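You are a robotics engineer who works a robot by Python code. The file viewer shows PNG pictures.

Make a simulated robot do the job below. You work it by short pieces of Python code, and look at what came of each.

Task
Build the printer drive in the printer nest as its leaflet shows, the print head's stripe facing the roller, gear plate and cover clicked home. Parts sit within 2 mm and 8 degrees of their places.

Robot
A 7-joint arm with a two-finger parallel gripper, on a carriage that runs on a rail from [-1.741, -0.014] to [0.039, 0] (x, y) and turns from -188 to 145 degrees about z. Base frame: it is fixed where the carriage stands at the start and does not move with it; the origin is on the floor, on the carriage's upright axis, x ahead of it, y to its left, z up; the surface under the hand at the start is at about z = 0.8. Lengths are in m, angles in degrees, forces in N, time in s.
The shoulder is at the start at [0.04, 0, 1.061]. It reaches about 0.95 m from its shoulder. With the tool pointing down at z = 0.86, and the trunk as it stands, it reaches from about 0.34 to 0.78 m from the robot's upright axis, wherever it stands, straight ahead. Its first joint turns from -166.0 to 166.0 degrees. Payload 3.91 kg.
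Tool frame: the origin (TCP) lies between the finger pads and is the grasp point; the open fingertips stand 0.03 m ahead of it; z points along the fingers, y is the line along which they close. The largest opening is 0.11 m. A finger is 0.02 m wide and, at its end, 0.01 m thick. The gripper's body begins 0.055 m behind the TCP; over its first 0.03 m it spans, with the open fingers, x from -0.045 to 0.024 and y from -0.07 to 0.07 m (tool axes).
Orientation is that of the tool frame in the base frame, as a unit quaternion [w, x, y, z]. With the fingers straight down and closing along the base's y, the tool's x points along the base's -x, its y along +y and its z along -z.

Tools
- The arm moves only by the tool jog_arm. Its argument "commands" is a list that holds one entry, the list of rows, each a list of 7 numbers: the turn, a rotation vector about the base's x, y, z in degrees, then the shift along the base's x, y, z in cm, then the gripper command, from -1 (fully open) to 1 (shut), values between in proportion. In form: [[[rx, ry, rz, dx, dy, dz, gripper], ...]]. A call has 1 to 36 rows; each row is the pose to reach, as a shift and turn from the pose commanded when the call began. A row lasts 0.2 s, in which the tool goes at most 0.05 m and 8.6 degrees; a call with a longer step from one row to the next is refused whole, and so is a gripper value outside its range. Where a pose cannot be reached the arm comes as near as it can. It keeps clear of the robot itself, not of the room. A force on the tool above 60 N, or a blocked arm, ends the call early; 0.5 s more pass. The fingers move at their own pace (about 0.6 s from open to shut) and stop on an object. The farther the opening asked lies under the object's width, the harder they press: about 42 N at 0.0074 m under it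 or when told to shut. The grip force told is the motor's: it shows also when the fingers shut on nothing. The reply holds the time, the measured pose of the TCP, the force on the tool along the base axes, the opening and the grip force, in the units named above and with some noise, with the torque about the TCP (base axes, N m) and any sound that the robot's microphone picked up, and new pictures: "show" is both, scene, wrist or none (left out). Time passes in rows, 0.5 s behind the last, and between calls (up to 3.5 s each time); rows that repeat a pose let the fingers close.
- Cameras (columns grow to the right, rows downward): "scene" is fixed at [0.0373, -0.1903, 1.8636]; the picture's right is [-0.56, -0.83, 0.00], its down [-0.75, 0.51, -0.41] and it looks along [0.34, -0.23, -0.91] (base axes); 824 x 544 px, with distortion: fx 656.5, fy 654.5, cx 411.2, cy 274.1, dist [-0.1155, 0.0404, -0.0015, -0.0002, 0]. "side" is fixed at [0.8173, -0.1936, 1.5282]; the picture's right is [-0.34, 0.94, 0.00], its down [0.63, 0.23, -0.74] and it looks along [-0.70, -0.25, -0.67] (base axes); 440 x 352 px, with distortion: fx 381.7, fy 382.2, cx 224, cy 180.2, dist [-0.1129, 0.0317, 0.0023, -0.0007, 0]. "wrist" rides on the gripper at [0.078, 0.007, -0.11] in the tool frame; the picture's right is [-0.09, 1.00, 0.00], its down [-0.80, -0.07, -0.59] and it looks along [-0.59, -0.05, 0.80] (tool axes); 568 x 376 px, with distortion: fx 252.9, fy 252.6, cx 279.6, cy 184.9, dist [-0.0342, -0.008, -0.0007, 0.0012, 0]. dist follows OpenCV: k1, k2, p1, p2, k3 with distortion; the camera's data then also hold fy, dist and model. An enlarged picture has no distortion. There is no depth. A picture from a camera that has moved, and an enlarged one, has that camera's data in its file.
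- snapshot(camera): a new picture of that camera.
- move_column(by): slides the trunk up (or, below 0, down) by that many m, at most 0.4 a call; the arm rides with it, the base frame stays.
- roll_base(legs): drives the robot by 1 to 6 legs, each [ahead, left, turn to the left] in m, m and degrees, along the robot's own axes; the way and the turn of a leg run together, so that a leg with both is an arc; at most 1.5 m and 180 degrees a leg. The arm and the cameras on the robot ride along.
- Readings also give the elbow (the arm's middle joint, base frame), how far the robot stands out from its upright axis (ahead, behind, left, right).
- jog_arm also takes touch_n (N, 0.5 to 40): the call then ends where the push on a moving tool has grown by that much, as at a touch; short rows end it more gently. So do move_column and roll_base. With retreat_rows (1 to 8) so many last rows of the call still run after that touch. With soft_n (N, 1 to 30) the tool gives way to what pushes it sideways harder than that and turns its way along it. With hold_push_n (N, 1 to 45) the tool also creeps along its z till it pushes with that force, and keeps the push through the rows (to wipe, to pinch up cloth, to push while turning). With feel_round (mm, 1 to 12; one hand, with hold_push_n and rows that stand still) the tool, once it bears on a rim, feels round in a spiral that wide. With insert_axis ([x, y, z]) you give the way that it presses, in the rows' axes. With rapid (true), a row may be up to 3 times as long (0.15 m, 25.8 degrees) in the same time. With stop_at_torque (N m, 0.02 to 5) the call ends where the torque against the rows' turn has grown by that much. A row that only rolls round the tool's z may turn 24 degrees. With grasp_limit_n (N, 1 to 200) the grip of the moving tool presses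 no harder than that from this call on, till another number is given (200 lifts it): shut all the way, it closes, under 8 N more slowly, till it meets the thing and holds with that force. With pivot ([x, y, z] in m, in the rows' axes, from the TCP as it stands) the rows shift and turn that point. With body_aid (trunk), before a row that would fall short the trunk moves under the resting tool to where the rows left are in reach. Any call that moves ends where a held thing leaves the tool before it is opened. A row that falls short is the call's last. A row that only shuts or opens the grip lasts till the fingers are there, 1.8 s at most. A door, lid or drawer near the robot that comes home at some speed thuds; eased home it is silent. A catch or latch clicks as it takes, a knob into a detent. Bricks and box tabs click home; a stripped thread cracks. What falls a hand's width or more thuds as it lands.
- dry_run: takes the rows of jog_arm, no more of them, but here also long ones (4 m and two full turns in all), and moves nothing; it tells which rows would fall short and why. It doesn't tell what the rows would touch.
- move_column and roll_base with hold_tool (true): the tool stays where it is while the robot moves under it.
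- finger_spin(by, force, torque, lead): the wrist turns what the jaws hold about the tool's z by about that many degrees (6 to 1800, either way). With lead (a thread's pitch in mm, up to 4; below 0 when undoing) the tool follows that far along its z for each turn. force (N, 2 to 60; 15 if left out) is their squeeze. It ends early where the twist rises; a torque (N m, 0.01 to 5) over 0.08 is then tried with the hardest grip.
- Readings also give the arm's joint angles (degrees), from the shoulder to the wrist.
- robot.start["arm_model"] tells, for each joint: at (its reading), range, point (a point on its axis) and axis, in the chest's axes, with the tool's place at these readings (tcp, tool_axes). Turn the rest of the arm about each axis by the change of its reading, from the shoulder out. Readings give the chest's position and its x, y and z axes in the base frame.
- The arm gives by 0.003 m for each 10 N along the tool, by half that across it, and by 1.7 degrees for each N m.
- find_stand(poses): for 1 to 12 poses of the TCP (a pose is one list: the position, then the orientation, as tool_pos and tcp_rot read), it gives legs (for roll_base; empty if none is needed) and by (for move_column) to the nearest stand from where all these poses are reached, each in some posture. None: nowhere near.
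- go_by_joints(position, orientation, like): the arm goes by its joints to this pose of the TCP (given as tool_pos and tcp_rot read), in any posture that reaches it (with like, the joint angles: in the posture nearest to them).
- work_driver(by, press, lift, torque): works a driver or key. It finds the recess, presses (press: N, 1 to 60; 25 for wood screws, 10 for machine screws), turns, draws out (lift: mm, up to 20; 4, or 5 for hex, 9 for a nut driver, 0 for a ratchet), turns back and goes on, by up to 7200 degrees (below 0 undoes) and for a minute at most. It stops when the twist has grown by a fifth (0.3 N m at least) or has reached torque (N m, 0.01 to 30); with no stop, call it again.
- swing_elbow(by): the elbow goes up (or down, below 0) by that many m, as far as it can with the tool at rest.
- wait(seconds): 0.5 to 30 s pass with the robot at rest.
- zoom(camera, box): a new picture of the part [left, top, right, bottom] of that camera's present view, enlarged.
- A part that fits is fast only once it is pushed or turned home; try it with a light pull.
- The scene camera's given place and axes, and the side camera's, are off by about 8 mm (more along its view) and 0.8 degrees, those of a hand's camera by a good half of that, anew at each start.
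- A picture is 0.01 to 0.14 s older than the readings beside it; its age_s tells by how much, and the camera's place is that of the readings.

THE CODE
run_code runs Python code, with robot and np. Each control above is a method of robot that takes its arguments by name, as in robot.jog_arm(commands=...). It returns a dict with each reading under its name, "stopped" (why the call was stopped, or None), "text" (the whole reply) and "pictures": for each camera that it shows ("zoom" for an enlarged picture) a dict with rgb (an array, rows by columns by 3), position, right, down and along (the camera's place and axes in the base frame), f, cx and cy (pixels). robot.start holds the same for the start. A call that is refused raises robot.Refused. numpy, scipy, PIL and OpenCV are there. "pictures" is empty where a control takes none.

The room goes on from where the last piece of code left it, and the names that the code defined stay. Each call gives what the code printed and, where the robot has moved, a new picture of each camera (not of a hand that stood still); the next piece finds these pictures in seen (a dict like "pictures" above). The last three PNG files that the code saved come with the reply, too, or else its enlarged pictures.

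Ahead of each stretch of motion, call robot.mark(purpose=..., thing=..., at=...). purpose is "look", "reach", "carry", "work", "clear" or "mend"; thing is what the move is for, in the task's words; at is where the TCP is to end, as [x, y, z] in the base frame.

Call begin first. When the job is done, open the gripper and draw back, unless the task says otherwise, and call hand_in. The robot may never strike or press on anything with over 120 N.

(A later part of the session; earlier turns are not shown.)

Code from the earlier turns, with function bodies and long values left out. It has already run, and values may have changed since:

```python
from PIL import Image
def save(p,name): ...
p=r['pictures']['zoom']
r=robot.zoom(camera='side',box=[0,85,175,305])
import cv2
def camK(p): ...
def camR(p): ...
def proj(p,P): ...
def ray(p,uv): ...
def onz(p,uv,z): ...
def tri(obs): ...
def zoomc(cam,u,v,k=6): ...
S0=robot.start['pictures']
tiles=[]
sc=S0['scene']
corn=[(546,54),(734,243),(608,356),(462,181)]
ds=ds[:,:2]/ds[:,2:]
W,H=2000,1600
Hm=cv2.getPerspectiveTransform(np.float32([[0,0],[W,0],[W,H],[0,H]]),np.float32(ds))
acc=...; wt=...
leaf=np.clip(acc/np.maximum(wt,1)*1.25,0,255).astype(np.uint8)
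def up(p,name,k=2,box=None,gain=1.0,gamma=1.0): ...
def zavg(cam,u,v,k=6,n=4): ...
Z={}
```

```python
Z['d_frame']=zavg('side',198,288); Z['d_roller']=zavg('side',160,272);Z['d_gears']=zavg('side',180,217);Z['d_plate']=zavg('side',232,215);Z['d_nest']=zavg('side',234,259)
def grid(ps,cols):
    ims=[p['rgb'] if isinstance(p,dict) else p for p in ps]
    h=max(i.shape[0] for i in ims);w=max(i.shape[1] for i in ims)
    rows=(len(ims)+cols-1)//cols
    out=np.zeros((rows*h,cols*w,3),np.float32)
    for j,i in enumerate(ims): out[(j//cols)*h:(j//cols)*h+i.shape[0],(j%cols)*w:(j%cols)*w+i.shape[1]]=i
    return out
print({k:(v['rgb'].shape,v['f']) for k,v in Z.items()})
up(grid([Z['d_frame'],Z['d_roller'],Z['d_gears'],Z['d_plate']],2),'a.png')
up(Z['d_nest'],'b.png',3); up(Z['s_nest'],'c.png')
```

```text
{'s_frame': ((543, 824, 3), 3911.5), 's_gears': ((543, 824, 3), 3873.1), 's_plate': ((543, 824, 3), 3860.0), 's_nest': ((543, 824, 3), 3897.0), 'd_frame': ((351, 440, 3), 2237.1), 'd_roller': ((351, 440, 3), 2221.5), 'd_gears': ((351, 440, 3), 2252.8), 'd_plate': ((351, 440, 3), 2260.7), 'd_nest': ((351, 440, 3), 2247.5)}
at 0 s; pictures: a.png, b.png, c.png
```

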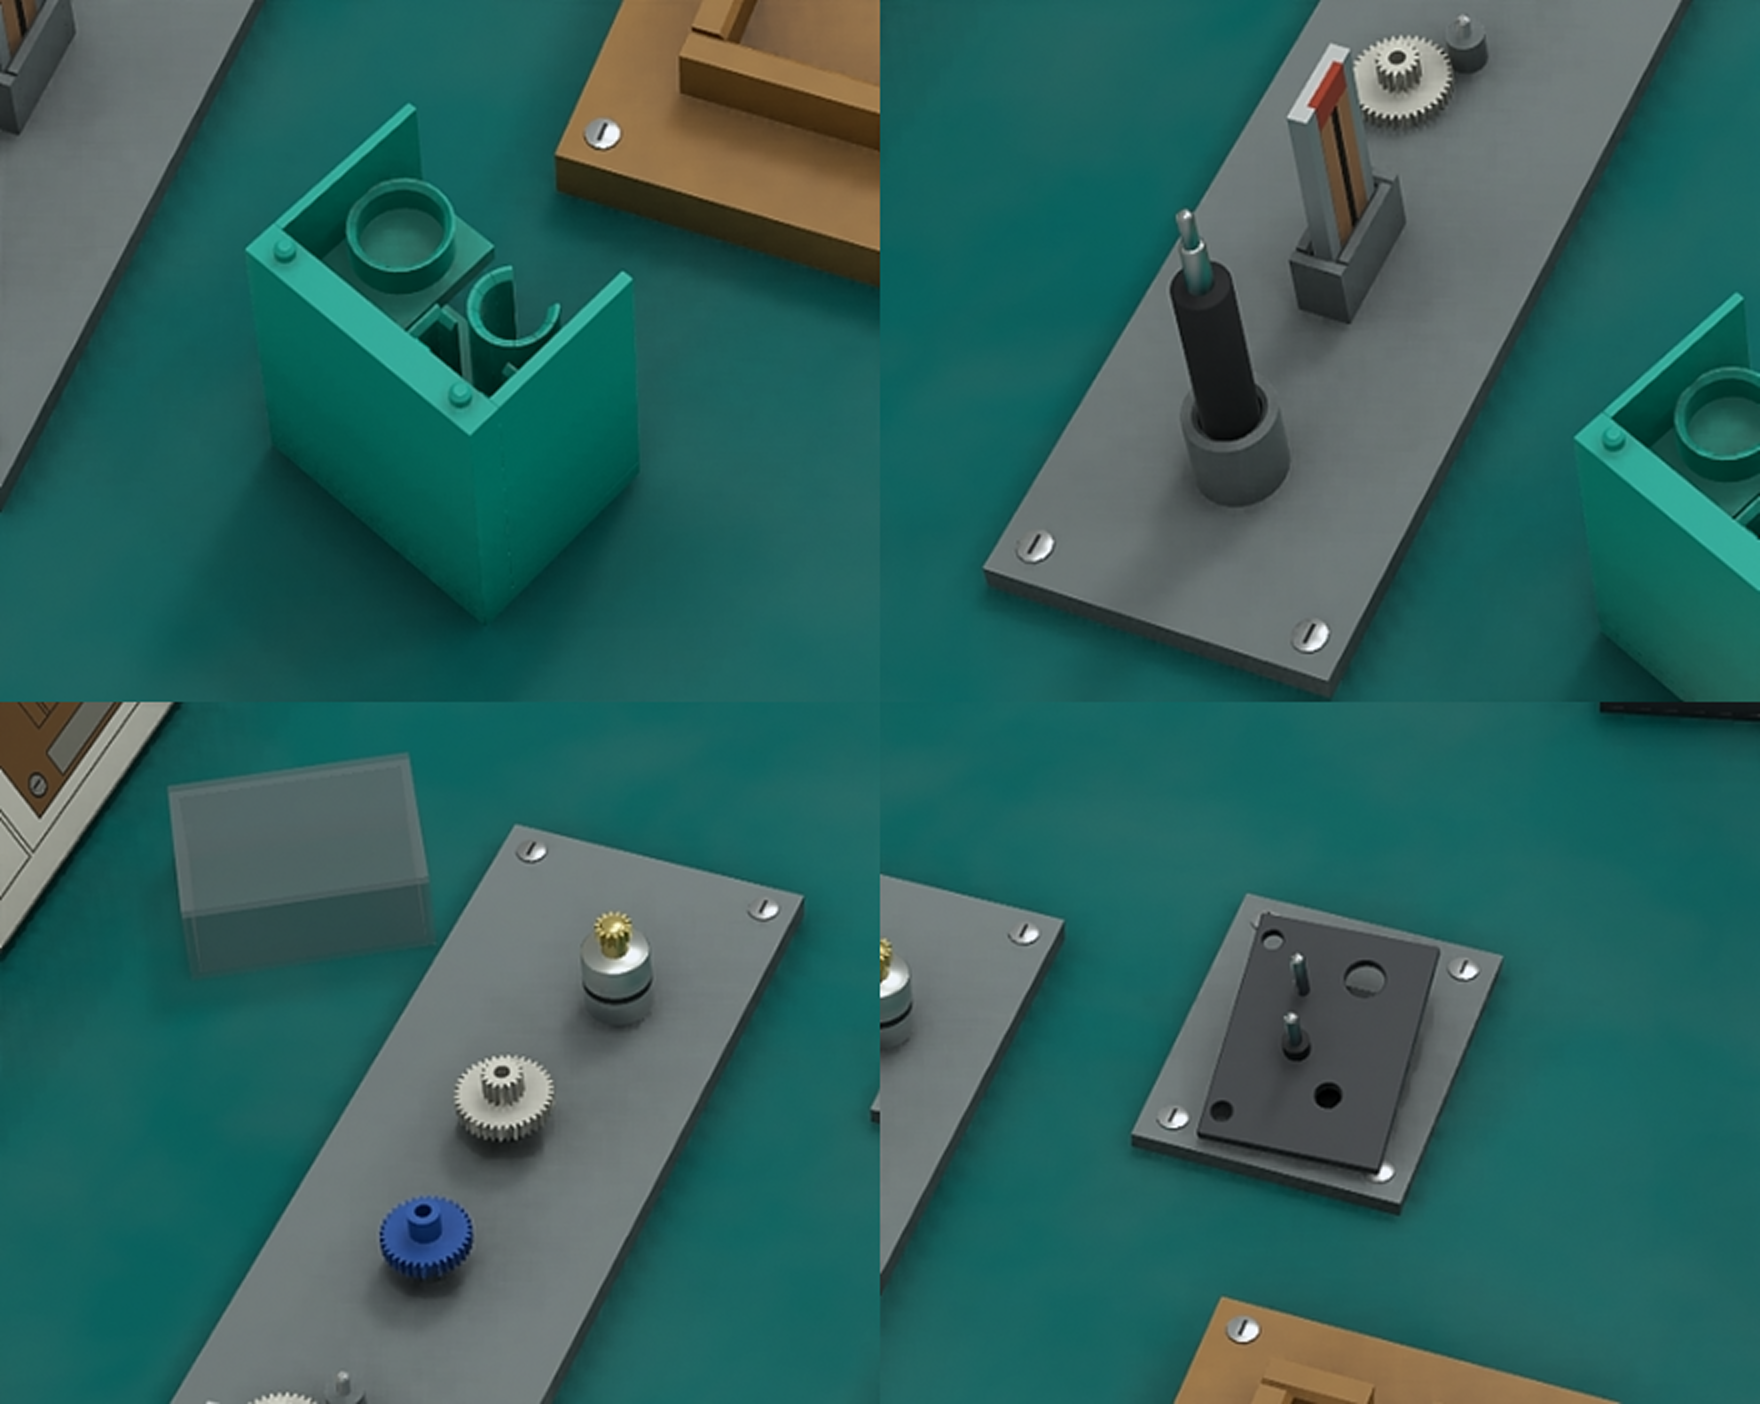

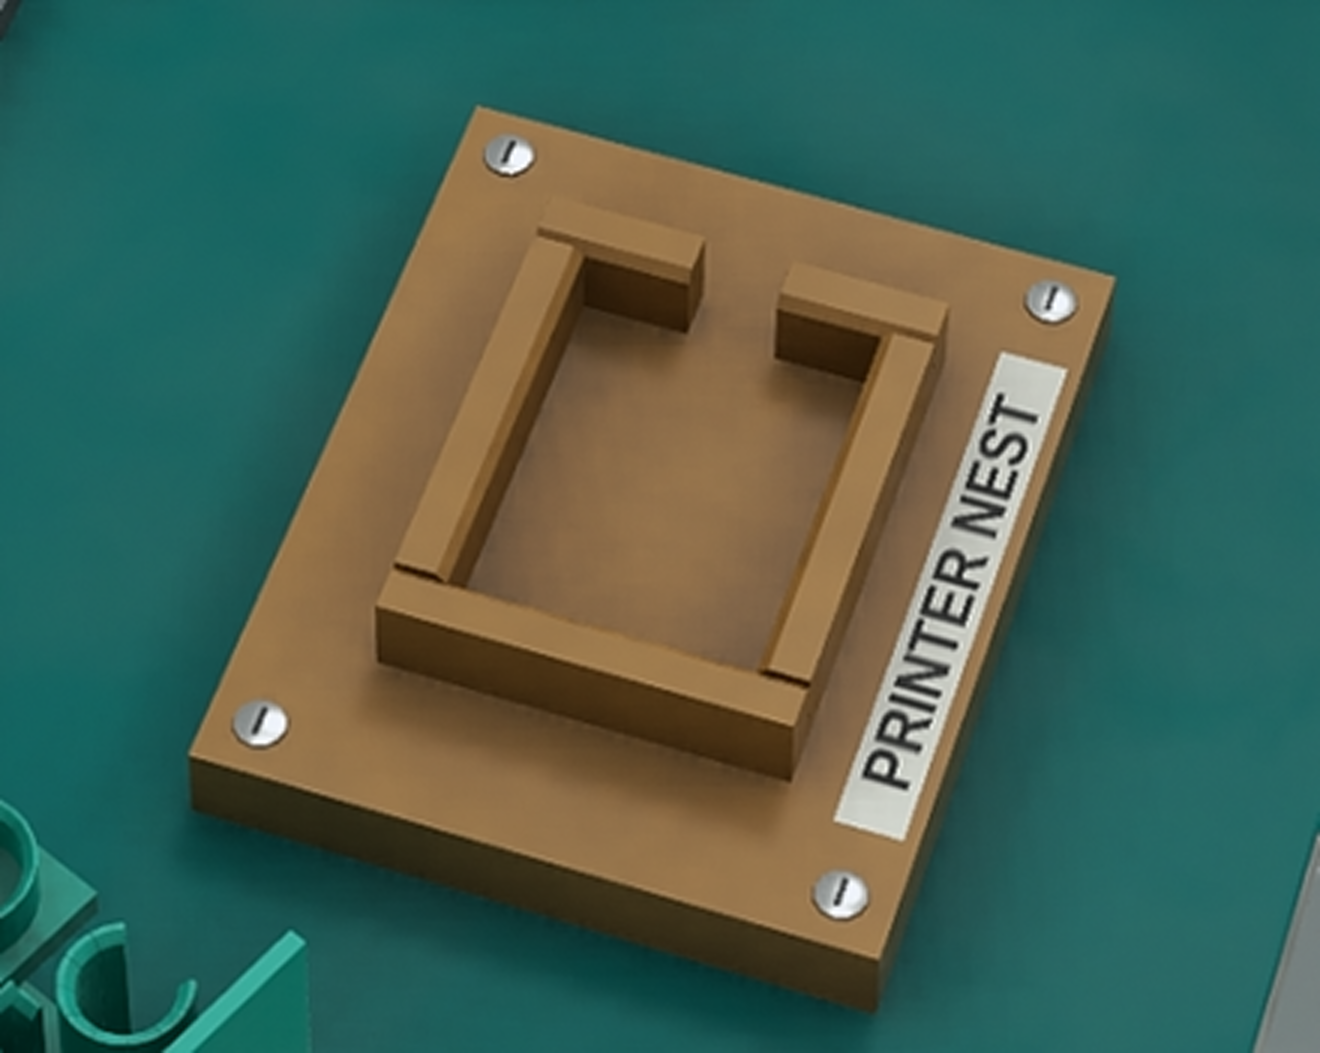

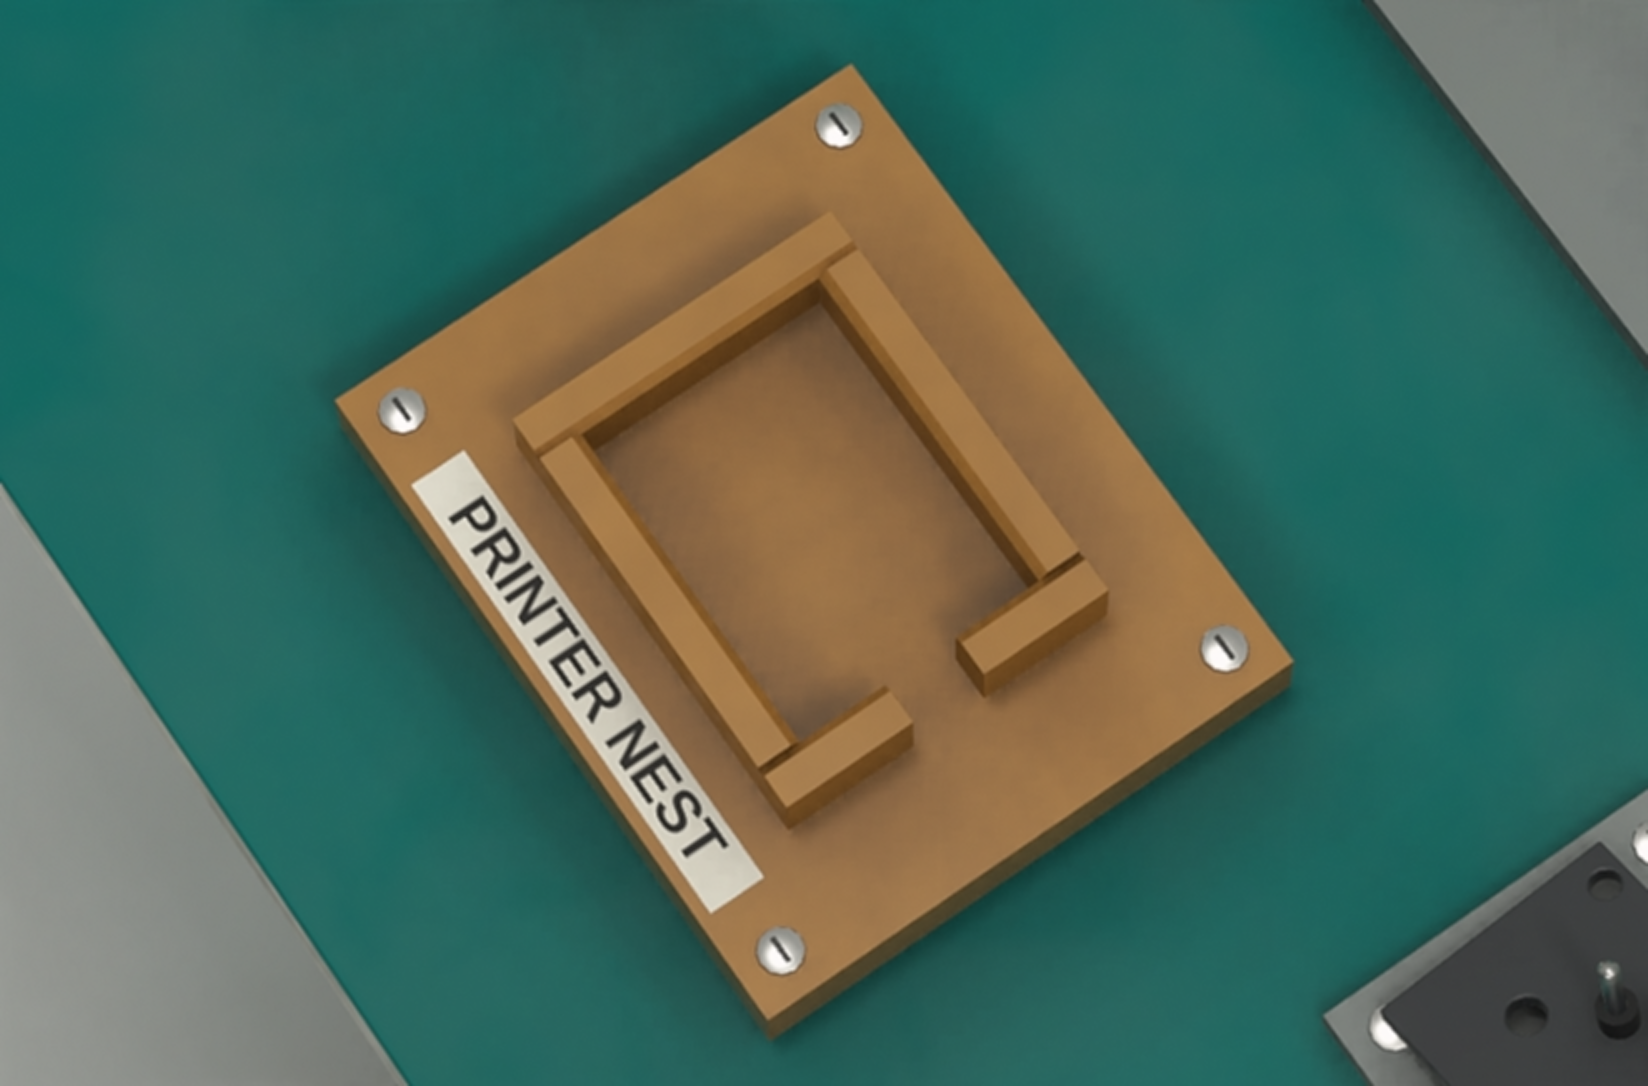

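```python
from scipy.spatial.transform import Rotation as Rot
from scipy.optimize import least_squares
np.set_printoptions(precision=4,suppress=True,linewidth=160)
for k in Z: Z[k]['cam']='scene' if k[0]=='s' else 'side'
OBS=[]  # (point, picture key, uv)
def ob(key,k,d,off=(0,0)):
    for n,(U,V) in d.items():
        OBS.append((n,key,np.array([(U-off[0]+.5)/k-.5,(V-off[1]+.5)/k-.5])))
ob('s_frame',2,dict(T1=(1118,145),T2=(820,332),Tc1=(1130,91),Tc2=(757,324),fBL=(264,518),fBR=(633,445),fFL=(317,768),fFR=(692,692),pegL=(310,528),pegR=(598,470),rtip=(1090,139),h1=(1253,392),h2=(1327,483),h3=(1305,498),h4=(1230,407),gA=(1481,758),mring=(597,651),pegA=(1478,844)))
ob('s_gears',2,dict(gA=(404,110),gBlue=(568,390),gB=(738,604),motor=(878,850),T3=(1216,964),Tc3=(1284,975),c1=(1299,409),c2=(1562,517),c3=(1436,845),c4=(1168,734),N3=(32,966)))
ob('s_plate',2,dict(N3=(327,131),T3=(1506,129),T4=(1199,346),P1=(756,323),P3=(1023,679),P4=(759,868),Pc1=(765,258),Pc2=(425,495),Pc3=(1093,690),Pc4=(750,938),pl1=(699,322),pl2=(483,488),pl3=(947,577),pl4=(727,750),ph1=(704,365),ph3=(897,564),phR=(626,494),phM=(752,636),pin2=(708,451),pin1=(785,507),Tc3=(1574,140),Tc4=(1189,415)))
ob('s_nest',2,dict(N1=(839,125),N2=(402,410),N3=(1224,648),N4=(781,950),Nc1=(852,64),Nc2=(335,401),Nc3=(1293,660),Nc4=(770,1019),W1=(831,211),W2=(514,419),W3=(1108,594),W4=(787,810)))
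ob('d_frame',2,dict(N1=(602,133),fBL=(471,434),fBR=(247,249),fFL=(633,279),fFR=(408,103),pegL=(460,391),pegR=(284,247),mring=(400,224),Nc1=(556,155)))
ob('d_roller',2,dict(T1=(1035,546),T2=(1310,635),Tc1=(984,568),Tc2=(1329,682),rtip=(1185,214),h1=(1288,117),h2=(1331,44),h3=(1350,48),h4=(1308,123),gA=(1397,57),pegA=(1463,19)),off=(880,0))
ob('d_gears',2,dict(T3=(531,851),T4=(763,909),Tc3=(516,825),Tc4=(804,896),motor=(613,925),gB=(502,1072),gBlue=(423,1211),c1=(182,915),c2=(167,787),c3=(408,753),c4=(429,878)),off=(0,702))
ob('d_plate',2,dict(T4=(1023,932),P1=(1172,1116),P4=(1463,969),Pc1=(1132,1135),Pc2=(1400,1204),Pc3=(1248,894),Pc4=(1503,956),pl1=(1198,1132),pl2=(1379,1166),pl3=(1262,914),pl4=(1439,947),ph1=(1221,1110),ph3=(1272,939),phR=(1328,1095),phM=(1365,978),pin2=(1291,1018),pin1=(1297,959)),off=(880,702))
ob('d_nest',3,dict(N1=(260,723),N2=(841,894),N3=(509,154),N4=(1051,301),Nc1=(190,755),Nc2=(880,960),Nc3=(478,106),Nc4=(1116,278),W1=(376,606),W2=(795,726),W4=(948,304)))
def pts():
    out={}
    for n in dict.fromkeys(o[0] for o in OBS):
        o=[(Z[k],uv) for m,k,uv in OBS if m==n]
        if len({q[0]['cam'] for q in o})>1: out[n]=tri(o)
    return out
for n,(X,e) in pts().items(): print(n,X*1000,np.round(np.array(e)*1000,1))
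```

```text
T1 [ 460.5908 -533.6764  814.0702] [9.6 9.6]
T2 [ 460.1477 -478.1625  814.6336] [10. 10.]
Tc1 [ 467.3305 -540.6719  813.2365] [9.8 9.8]
Tc2 [ 466.9368 -471.2168  813.7307] [10.2 10.2]
fBL [ 458.224  -381.6237  870.3549] [10.1 10.1]
fBR [ 438.2453 -430.9254  870.023 ] [9.8 9.8]
fFL [ 422.0821 -366.8746  870.9755] [10.2 10.2]
fFR [ 402.079  -416.3609  870.8579] [9.8 9.8]
pegL [ 452.487  -385.7917  872.2264] [10.1 10.1]
pegR [ 437.     -424.2959  872.1628] [9.7 9.7]
rtip [ 432.4116 -505.6779  891.2807] [9. 9.]
h1 [ 394.9035 -507.8179  871.4687] [9.2 9.2]
h2 [ 377.4537 -507.8885  871.9115] [9.2 9.2]
h3 [ 377.2706 -503.9706  872.1492] [9.2 9.2]
h4 [ 394.8641 -503.7757  871.4357] [9.2 9.2]
gA [ 345.7624 -518.3406  827.2906] [ 6.2  6.3 12.5]
mring [ 418.8544 -411.4159  859.9549] [9.9 9.9]
pegA [ 334.1672 -506.1639  828.8377] [9.4 9.4]
gBlue [ 295.042  -506.2162  834.7728] [9.4 9.4]
gB [ 255.797  -506.3242  835.5264] [9.4 9.4]
motor [ 215.1519 -498.2176  842.5837] [9.3 9.3]
T3 [ 179.9011 -537.1892  820.0915] [ 6.2  6.  12.1]
Tc3 [ 173.289  -543.9699  819.9694] [ 6.2  6.1 12.3]
c1 [ 234.4938 -591.348   832.1169] [9.1 9.1]
c2 [ 200.7627 -611.7715  832.9535] [8.6 8.6]
c3 [ 173.5101 -565.7096  833.7451] [8.8 8.8]
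c4 [ 207.1904 -545.2536  833.0783] [9. 9.]
N3 [ 272.1103 -400.6815  825.8449] [ 5.   4.9  5.  14.9]
T4 [ 179.1183 -476.1434  818.8599] [12.5  6.4  6. ]
P1 [ 217.1754 -430.7801  817.5546] [9.6 9.6]
P4 [ 156.5969 -385.7674  818.6117] [9.7 9.7]
Pc1 [ 224.0602 -437.422   816.448 ] [9.8 9.8]
Pc2 [ 223.7466 -378.4345  816.9826] [10. 10.]
Pc3 [ 150.1213 -437.7202  818.1642] [9.7 9.7]
Pc4 [ 149.8044 -378.9772  818.5175] [9.9 9.9]
pl1 [ 221.3786 -423.6107  819.7421] [9.8 9.8]
pl2 [ 219.186  -384.6588  821.5957] [10. 10.]
pl3 [ 171.4291 -426.7788  835.8185] [9.5 9.5]
pl4 [ 169.378  -387.8552  837.2112] [9.8 9.8]
ph1 [ 215.7625 -420.2939  821.847 ] [9.6 9.6]
ph3 [ 176.8054 -422.58    834.7421] [9.5 9.5]
phR [ 206.8431 -399.8621  824.9071] [9.8 9.8]
phM [ 180.2047 -400.6257  833.7904] [9.6 9.6]
pin2 [ 202.7087 -409.398   840.751 ] [9.5 9.5]
pin1 [ 190.0532 -412.4517  845.0187] [9.5 9.5]
Tc4 [ 172.5716 -471.9999  819.4934] [9.4 9.4]
N1 [ 365.728  -392.0801  822.3131] [13.6  6.8  6.8]
N2 [ 365.6334 -320.408   823.7038] [10.7 10.7]
N4 [ 271.4893 -321.1218  825.1721] [10.4 10.4]
Nc1 [ 372.5413 -398.8081  821.4653] [13.8  6.9  6.9]
Nc2 [ 372.3453 -313.4126  822.9366] [10.7 10.7]
Nc3 [ 265.1003 -402.7359  824.4076] [10. 10.]
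Nc4 [ 264.5882 -314.4267  824.6941] [10.6 10.6]
W1 [ 352.4213 -384.9118  834.4363] [10.2 10.2]
W2 [ 352.1049 -330.9633  835.0246] [10.6 10.6]
W4 [ 284.5948 -331.4511  835.6994] [10.1 10.1]
at 0 s; pictures: none, as the robot has not moved
```

```python
for i in range(4):
    r=robot.snapshot(camera='wrist'); p=r['pictures']['wrist']; print(list(r.keys()),r['text'],p['position'],p['right'],p['along'])
r=robot.zoom(camera='wrist',box=[130,110,225,173]);print({k:v for k,v in r['pictures']['zoom'].items() if k!='rgb'})
a=zavg('side',305,45,4); up(a,'a.png',2)
b=zavg('wrist',284,160,2); up(b,'b.png',2)
lf=cv2.resize(leaf,(2340,1600),interpolation=cv2.INTER_CUBIC)
up(lf,'c.png',3,box=[1760,1170,2270,1570])
```

```text
['stopped', 'text', 'taken', 'pictures'] taken [-0.3057 -0.3257  1.1724] [ 0.0875  0.9961 -0.0011] [ 0.5923 -0.0529 -0.8039]
['stopped', 'text', 'taken', 'pictures'] taken [-0.3057 -0.3257  1.1724] [ 0.0875  0.9961 -0.0011] [ 0.5923 -0.0529 -0.8039]
['stopped', 'text', 'taken', 'pictures'] taken [-0.3057 -0.3257  1.1724] [ 0.0875  0.9961 -0.0011] [ 0.5923 -0.0529 -0.8039]
['stopped', 'text', 'taken', 'pictures'] taken [-0.3057 -0.3257  1.1724] [ 0.0875  0.9961 -0.0011] [ 0.5923 -0.0529 -0.8039]
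{'position': array([-0.3057, -0.3257,  1.1724]), 'right': array([ 0.0875,  0.9961, -0.0011]), 'down': array([ 0.8009, -0.0697,  0.5946]), 'along': array([ 0.5923, -0.0529, -0.8039]), 'f': 1468.6, 'cx': 885.4, 'cy': 444.2, 'age_s': 0.025}
at 0 s; pictures: a.png, b.png, c.png
```

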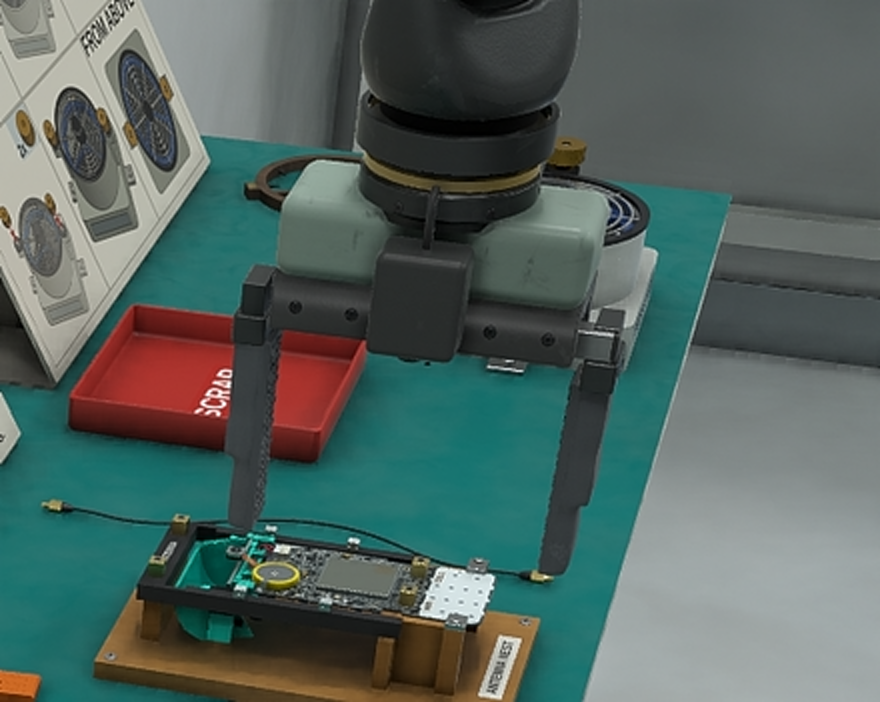

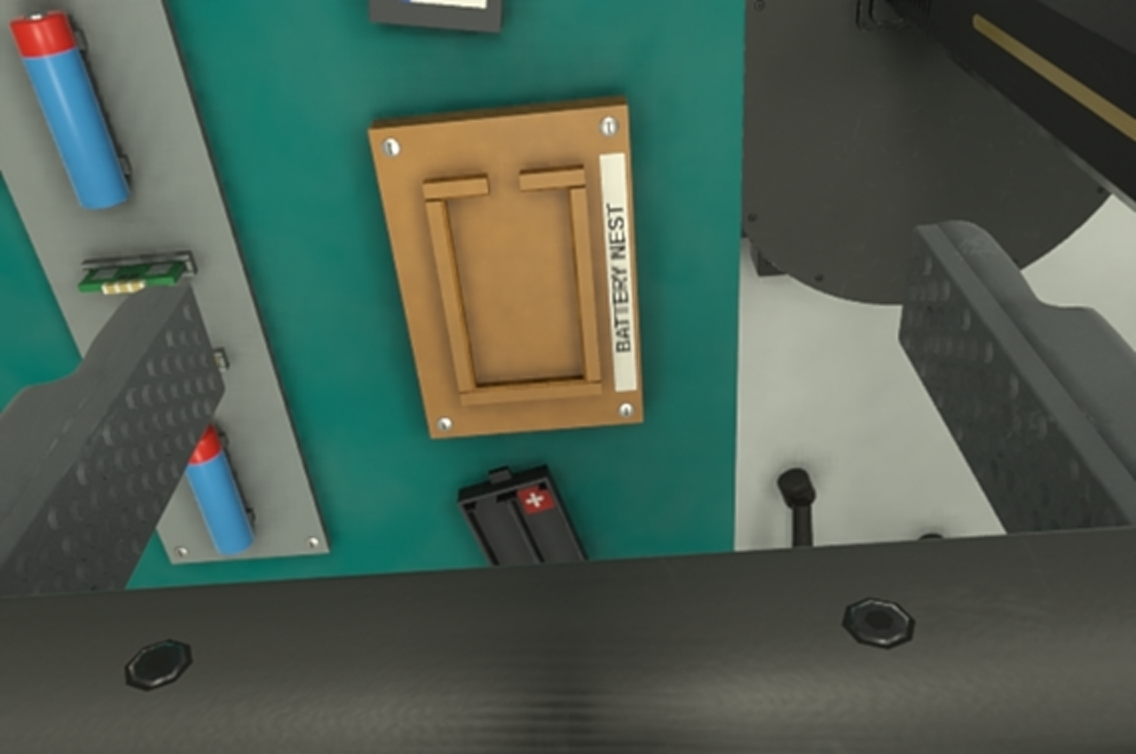

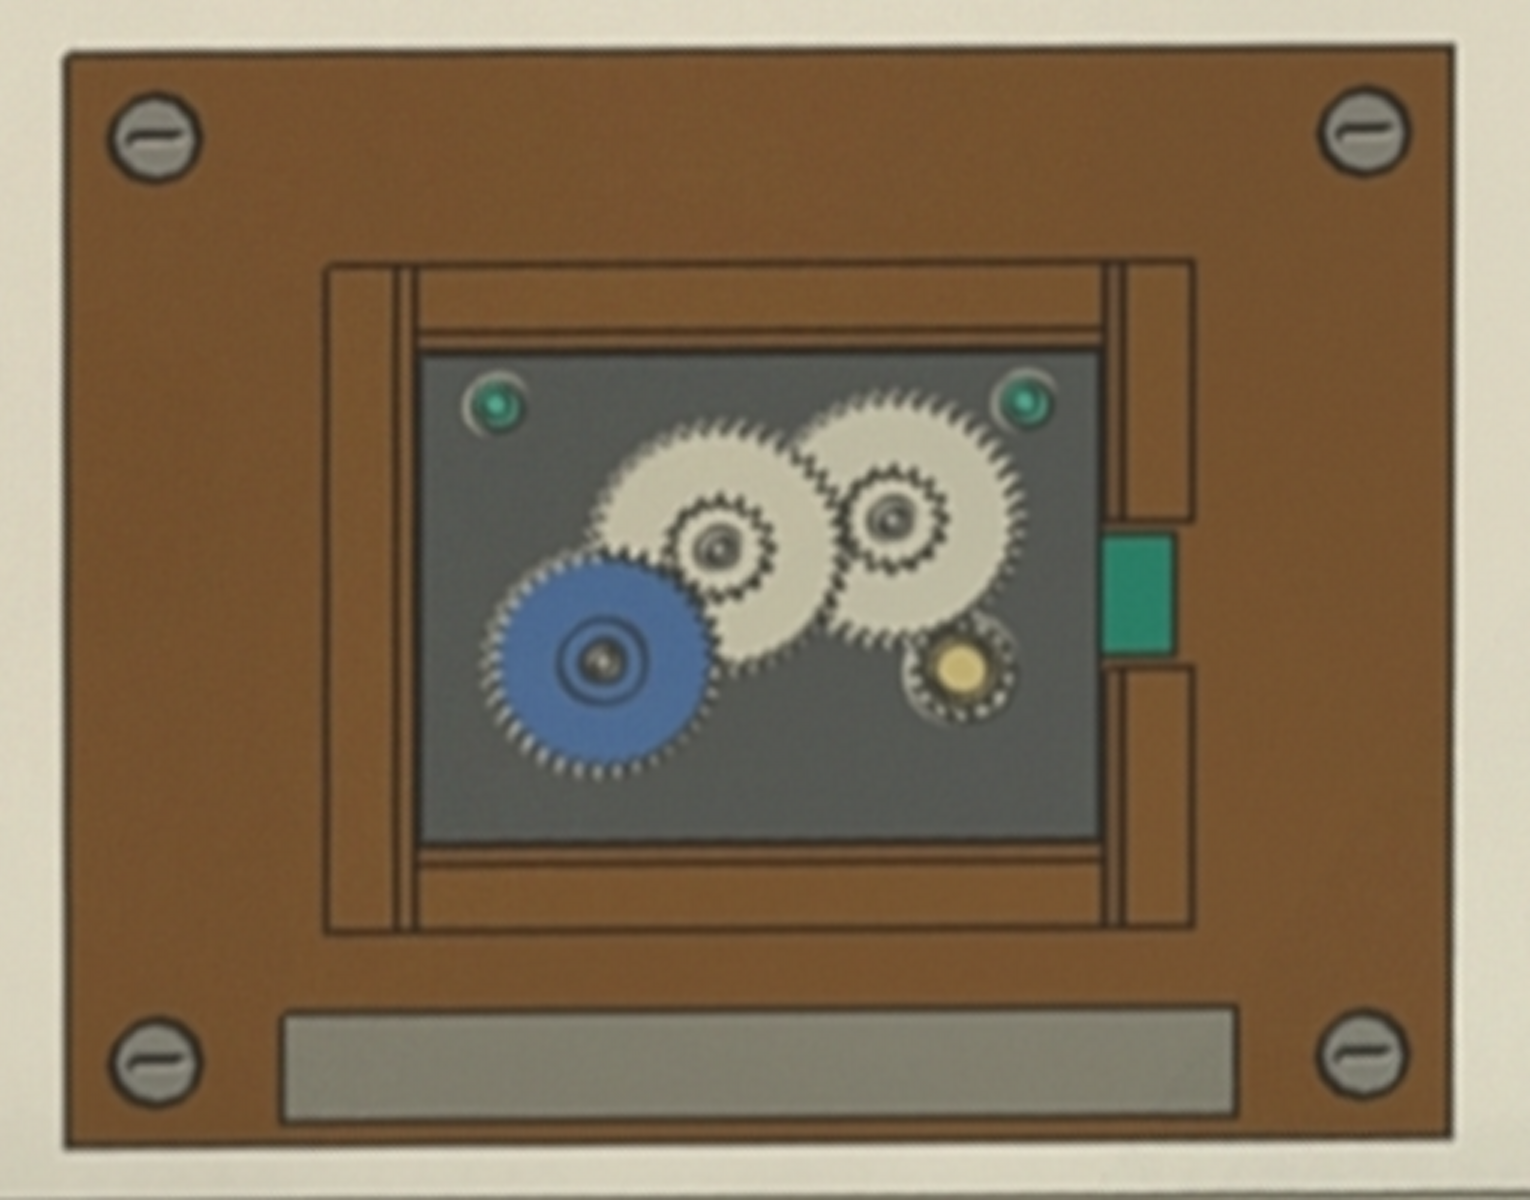

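```python
from scipy import ndimage as ndi
def slot(p,uv,rad):
    # centre of the dark slot in a screw head near uv; rad = head radius in px
    g=p['rgb'].astype(np.float32).mean(2)
    k=max(5,int(rad*0.6)|1)
    bh=cv2.morphologyEx(g,cv2.MORPH_BLACKHAT,cv2.getStructuringElement(cv2.MORPH_ELLIPSE,(k,k)))
    bh=bh/(g+bh+10)
    yy,xx=np.mgrid[:g.shape[0],:g.shape[1]]
    m=(xx-uv[0])**2+(yy-uv[1])**2<(rad*1.3)**2
    b=bh*m; i=np.unravel_index(np.argmax(cv2.GaussianBlur(b,(0,0),1)),b.shape)
    lab,_=ndi.label(bh>0.4*bh[i],np.ones((3,3))); w=(lab==lab[i])*(np.minimum(bh,0.85*bh[i])-0.3*bh[i])
    return np.array([(w*xx).sum(),(w*yy).sum()])/w.sum()
def sheet(items,name,half=24,k=4,cols=8):
    ims=[]
    for n,key,uv in items:
        M=np.float32([[k,0,half*k-k*uv[0]],[0,k,half*k-k*uv[1]]])
        im=cv2.warpAffine(Z[key]['rgb'].astype(np.float32),M,(2*half*k,2*half*k),flags=cv2.INTER_CUBIC).clip(0,255).astype(np.uint8)
        cv2.drawMarker(im,(half*k,half*k),(255,0,0),cv2.MARKER_CROSS,9,1)
        cv2.putText(im,n+' '+key,(2,12),0,0.4,(255,255,0),1); ims.append(im)
    up(grid(ims,min(cols,len(ims))),name,1)
def full2zoom(pf,uv,pz):
    d=ray(pf,uv); return proj(pz,pz['position']+d)[0]
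RD={0:robot.start}   # readings per wrist station
def shot(key,cam,u,v,k=6,st=None,n=3):
    p=zavg(cam,u,v,k,n);p['cam']=cam;p['st']=st;Z[key]=p;return p
new=[]
for key,c,d in [('w0a',(266,100),dict(B3=(238,102),B4=(294,96))),('w0b',(274,168),dict(B1=(252,171),B2=(297,168))),('w0c',(203,195),dict(U1=(186,203),U2=(219,201))),('w0d',(150,60),dict(U3=(128,61),U4=(174,55)))]:
    p=shot(key,'wrist',*c,st=0)
    for n,uv in d.items(): new.append((n,key,slot(p,full2zoom(S0['wrist'],uv,p),13)))
shot('d_bn','side',277,148);shot('d_bt','side',231,140,5);shot('s_bt','scene',590,455);shot('s_bn','scene',570,510)
sheet(new,'a.png')
up(grid([Z['d_bn'],Z['d_bt']],2),'b.png',2)
up(grid([Z['s_bt'],Z['s_bn']],2),'c.png',1)
```

```text
at 0 s; pictures: a.png, b.png, c.png
```

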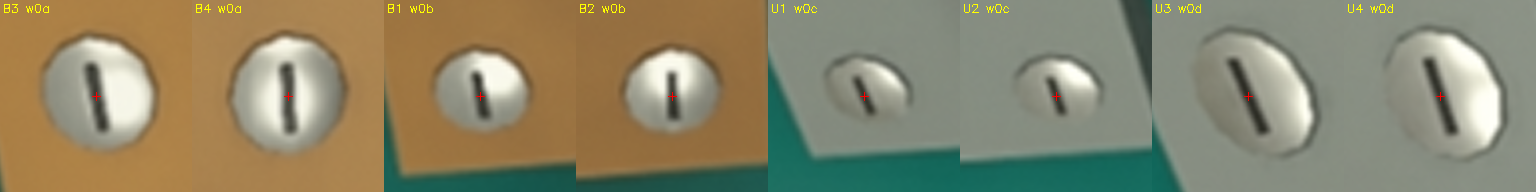

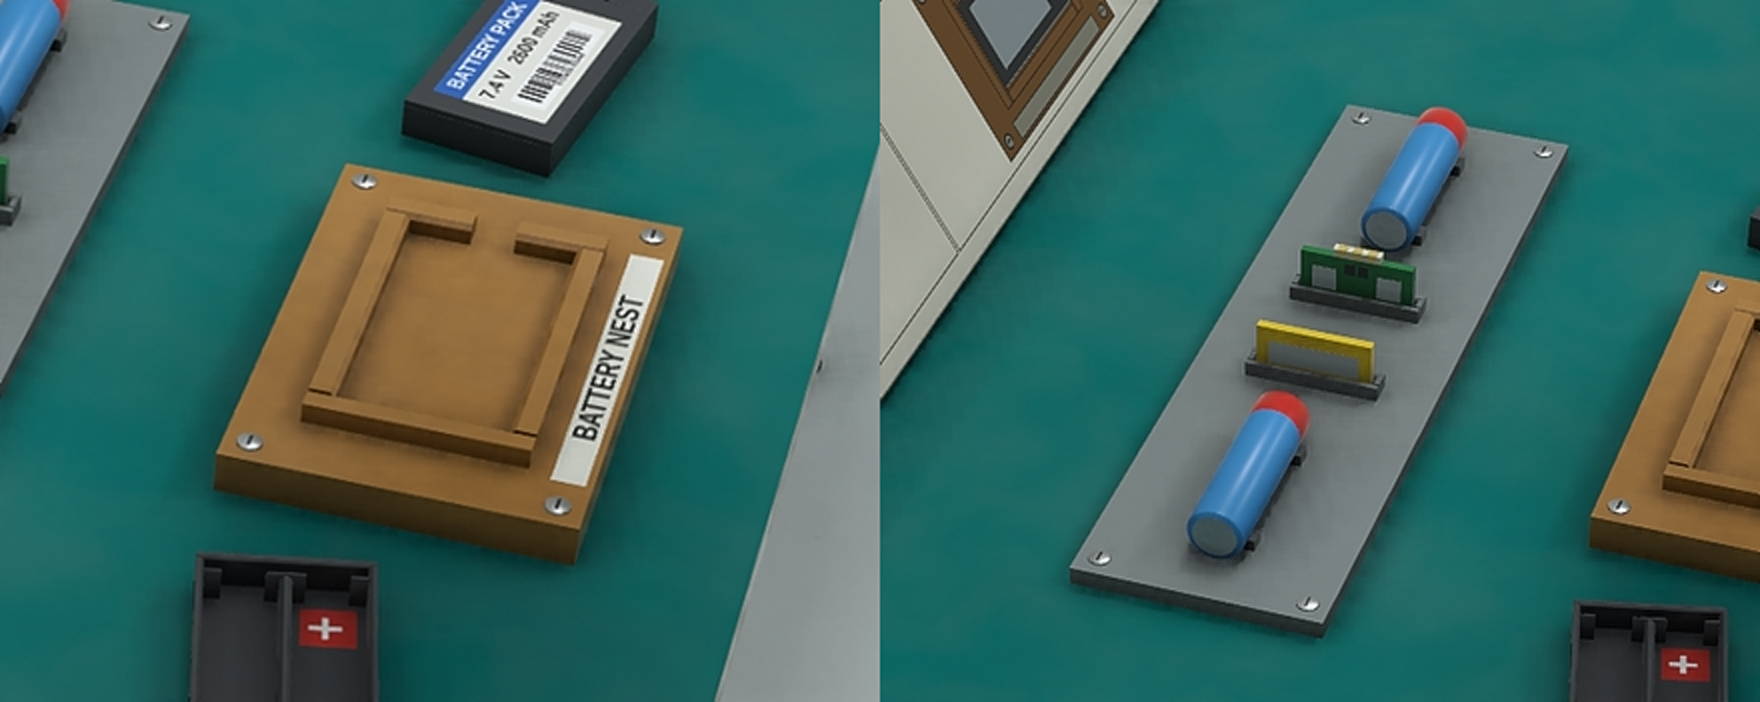

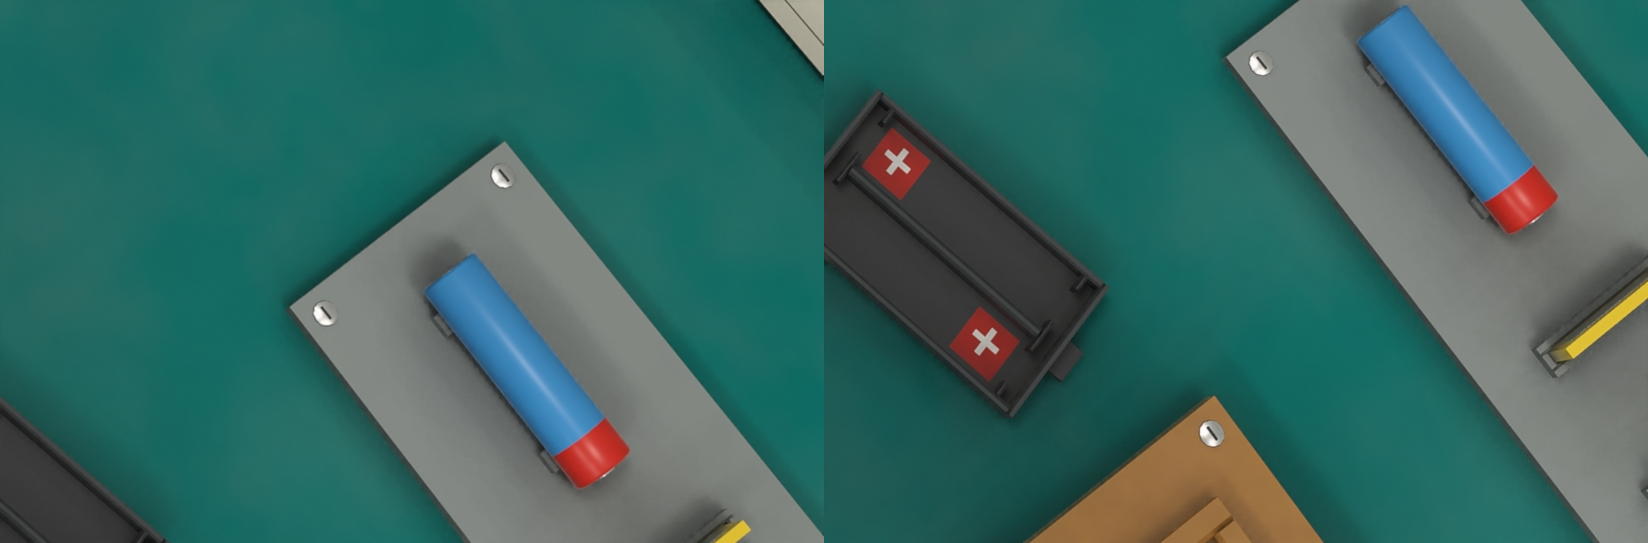

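```python
OBS+=new
ob('d_bn',2,dict(B1=(249,441),B2=(557,505),B3=(364,181),B4=(652,236),U4=(160,22)))
ob('d_bt',2,dict(U1=(1099,557),U2=(1307,604),U3=(1360,118),U4=(1543,151)),off=(880,0))
ob('s_bt',1,dict(U1=(502,176),U2=(324,313)))
ob('s_bn',1,dict(U2=(1261,63),B1=(1212,433)),off=(824,0))
import re
isscrew=lambda n:re.fullmatch('[TNPBU][1-4]',n) is not None
OBS=[(n,k,slot(Z[k],uv,9 if k[0]=='s' else 4) if isscrew(n) and k[0]!='w' else uv) for n,k,uv in OBS]
sheet([o for o in OBS if isscrew(o[0]) and o[1][0]!='w'],'a.png',half=14,cols=12)
CAL={'scene':np.zeros(6),'side':np.zeros(6),'wrist':np.zeros(6)}; STN={}
def cor(p,cal=None,stn=None):
    cal=CAL if cal is None else cal; stn=STN if stn is None else stn
    c=cal[p['cam']]; R=p.get('_R')
    if R is None: R=p['_R']=camR(p)
    pos=p['position']+R.T@c[:3]; R=Rot.from_rotvec(c[3:]).as_matrix()@R
    if p['cam']=='wrist' and p['st'] in stn:
        s=stn[p['st']]; pos=pos+s[:3]; R=R@Rot.from_rotvec(s[3:]).as_matrix().T
    q=dict(p);q.update(position=pos,right=R[0],down=R[1],along=R[2],_R=R);return q
def fproj(q,P):
    X=(np.atleast_2d(P)-q['position'])@q['_R'].T
    return X[:,:2]/X[:,2:]*q['f']+[q['cx'],q['cy']]
PT={}
def bundle(extra=None,sp=0.0004,sr=0.1,verbose=True):
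    names=[n for n in dict.fromkeys(o[0] for o in OBS) if len({(Z[k]['cam'],Z[k].get('st')) for m,k,_ in OBS if m==n})>1]
    X0=np.array([tri([(cor(Z[k]),uv) for m,k,uv in OBS if m==n])[0] for n in names])
    sts=sorted({Z[k]['st'] for _,k,_ in OBS if Z[k]['cam']=='wrist'})
    idx={n:i for i,n in enumerate(names)}
    by={}
    for n,k,uv in OBS:
        if n in idx: by.setdefault(k,[]).append((idx[n],uv,0.25 if isscrew(n) else 0.7))
    by={k:(np.array([a[0] for a in v]),np.array([a[1] for a in v]),np.array([a[2] for a in v])) for k,v in by.items()}
    groups=[[idx[n] for n in names if re.fullmatch(g,n)] for g in ('[TPU][1-4]','[NB][1-4]','[TP]c[1-4]','Nc[1-4]')]
    def unpack(x):
        cal={c:x[6*i:6*i+6] for i,c in enumerate(('scene','side','wrist'))}
        stn={s:x[18+6*i:24+6*i] for i,s in enumerate(sts)}
        return cal,stn,x[18+6*len(sts):].reshape(-1,3)
    def res(x):
        cal,stn,X=unpack(x);r=[]
        for k,(i,uv,s) in by.items(): r.append(((fproj(cor(Z[k],cal,stn),X[i])-uv)/s[:,None]).ravel())
        for c in cal:
            f=0.6 if c=='wrist' else 1
            r.append(cal[c]/(f*np.array([.006,.006,.010,.01,.01,.01])))
        for s in stn: r.append(stn[s]/np.array([sp]*3+[np.radians(sr)]*3))
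        for g in groups: r.append((X[g,2]-X[g,2].mean())/0.0001)
        if extra: r.append(extra(cal,stn))
        return np.concatenate(r)
    x0=np.concatenate([CAL[c] for c in ('scene','side','wrist')]+[STN.get(s,np.zeros(6)) for s in sts]+[X0.ravel()])
    o=least_squares(res,x0,x_scale=1e-3,loss='soft_l1',f_scale=2,max_nfev=40)
    cal,stn,X=unpack(o.x); CAL.update(cal);STN.update(stn);PT.update(zip(names,X))
    cov=np.linalg.inv(o.jac.T@o.jac); sd=np.sqrt(np.diag(cov))
    if verbose:
        print('cost',o.cost,len(o.fun),len(o.x))
        for i,c in enumerate(cal): print(c,np.round(cal[c][:3]*1000,2),np.round(np.degrees(cal[c][3:]),3),'sd',np.round(sd[6*i:6*i+3]*1000,2))
        for s in stn: print('st',s,np.round(stn[s][:3]*1000,2),np.round(np.degrees(stn[s][3:]),3))
        print({k:round(float(np.sqrt(((fproj(cor(Z[k]),X[i])-uv)**2).mean())),2) for k,(i,uv,s) in by.items()})
        j=18+6*len(sts)+3*idx['N1']; print('N1',X[idx['N1']]*1000,'sd',sd[j:j+3]*1000)
bundle()
for n in ['T1','T3','N1','N2','N3','N4','Nc1','Tc1','fBL','fBR','fFL','fFR','rtip','B1','B4']: print(n,np.round(PT[n]*1000,1))
shot('w0L','wrist',185,150,st=0);shot('w0R','wrist',385,135,st=0)
up(grid([Z['w0L'],Z['w0R']],2),'b.png',1.5,gain=1.5)
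```

```text
cost 82.16973523504242 336 216
scene [  0.72  -4.7  -15.6 ] [ 0.601  0.463 -0.181] sd [3.75 4.71 7.03]
side [-10.4   -6.87   0.91] [ 0.274 -0.185 -0.074] sd [5.21 5.51 7.25]
wrist [-3.81 12.88 -2.72] [ 0.131  0.127 -0.032] sd [3.55 7.91 4.66]
st 0 [ 0.06 -0.05  0.05] [-0.006 -0.006 -0.012]
{'s_frame': 0.19, 's_gears': 0.23, 's_plate': 0.24, 's_nest': 0.31, 'd_frame': 0.21, 'd_roller': 0.25, 'd_gears': 0.56, 'd_plate': 0.56, 'd_nest': 0.36, 'w0a': 0.05, 'w0b': 0.11, 'w0c': 0.13, 'w0d': 0.04, 'd_bn': 0.16, 'd_bt': 0.17, 's_bt': 0.07, 's_bn': 0.16}
N1 [ 365.552  -393.9495  822.5854] sd [4.8238 4.002  8.1664]
T1 [ 461.  -532.2  815.8]
T3 [ 177.2 -534.4  815.9]
N1 [ 365.6 -393.9  822.6]
N2 [ 365.  -318.5  822.6]
N3 [ 270.4 -394.7  822.7]
N4 [ 269.7 -319.3  822.7]
Nc1 [ 372.4 -400.6  821.5]
Tc1 [ 467.7 -539.2  814.1]
fBL [ 458.7 -380.2  871.4]
fBR [ 438.6 -429.7  870.9]
fFL [ 422.3 -365.5  871.4]
fFR [ 402.2 -415.2  871.1]
rtip [ 432.9 -504.6  892.6]
B1 [ -63.1 -399.3  822.5]
B4 [-184.8 -320.7  822.7]
at 0 s; pictures: a.png, b.png
```

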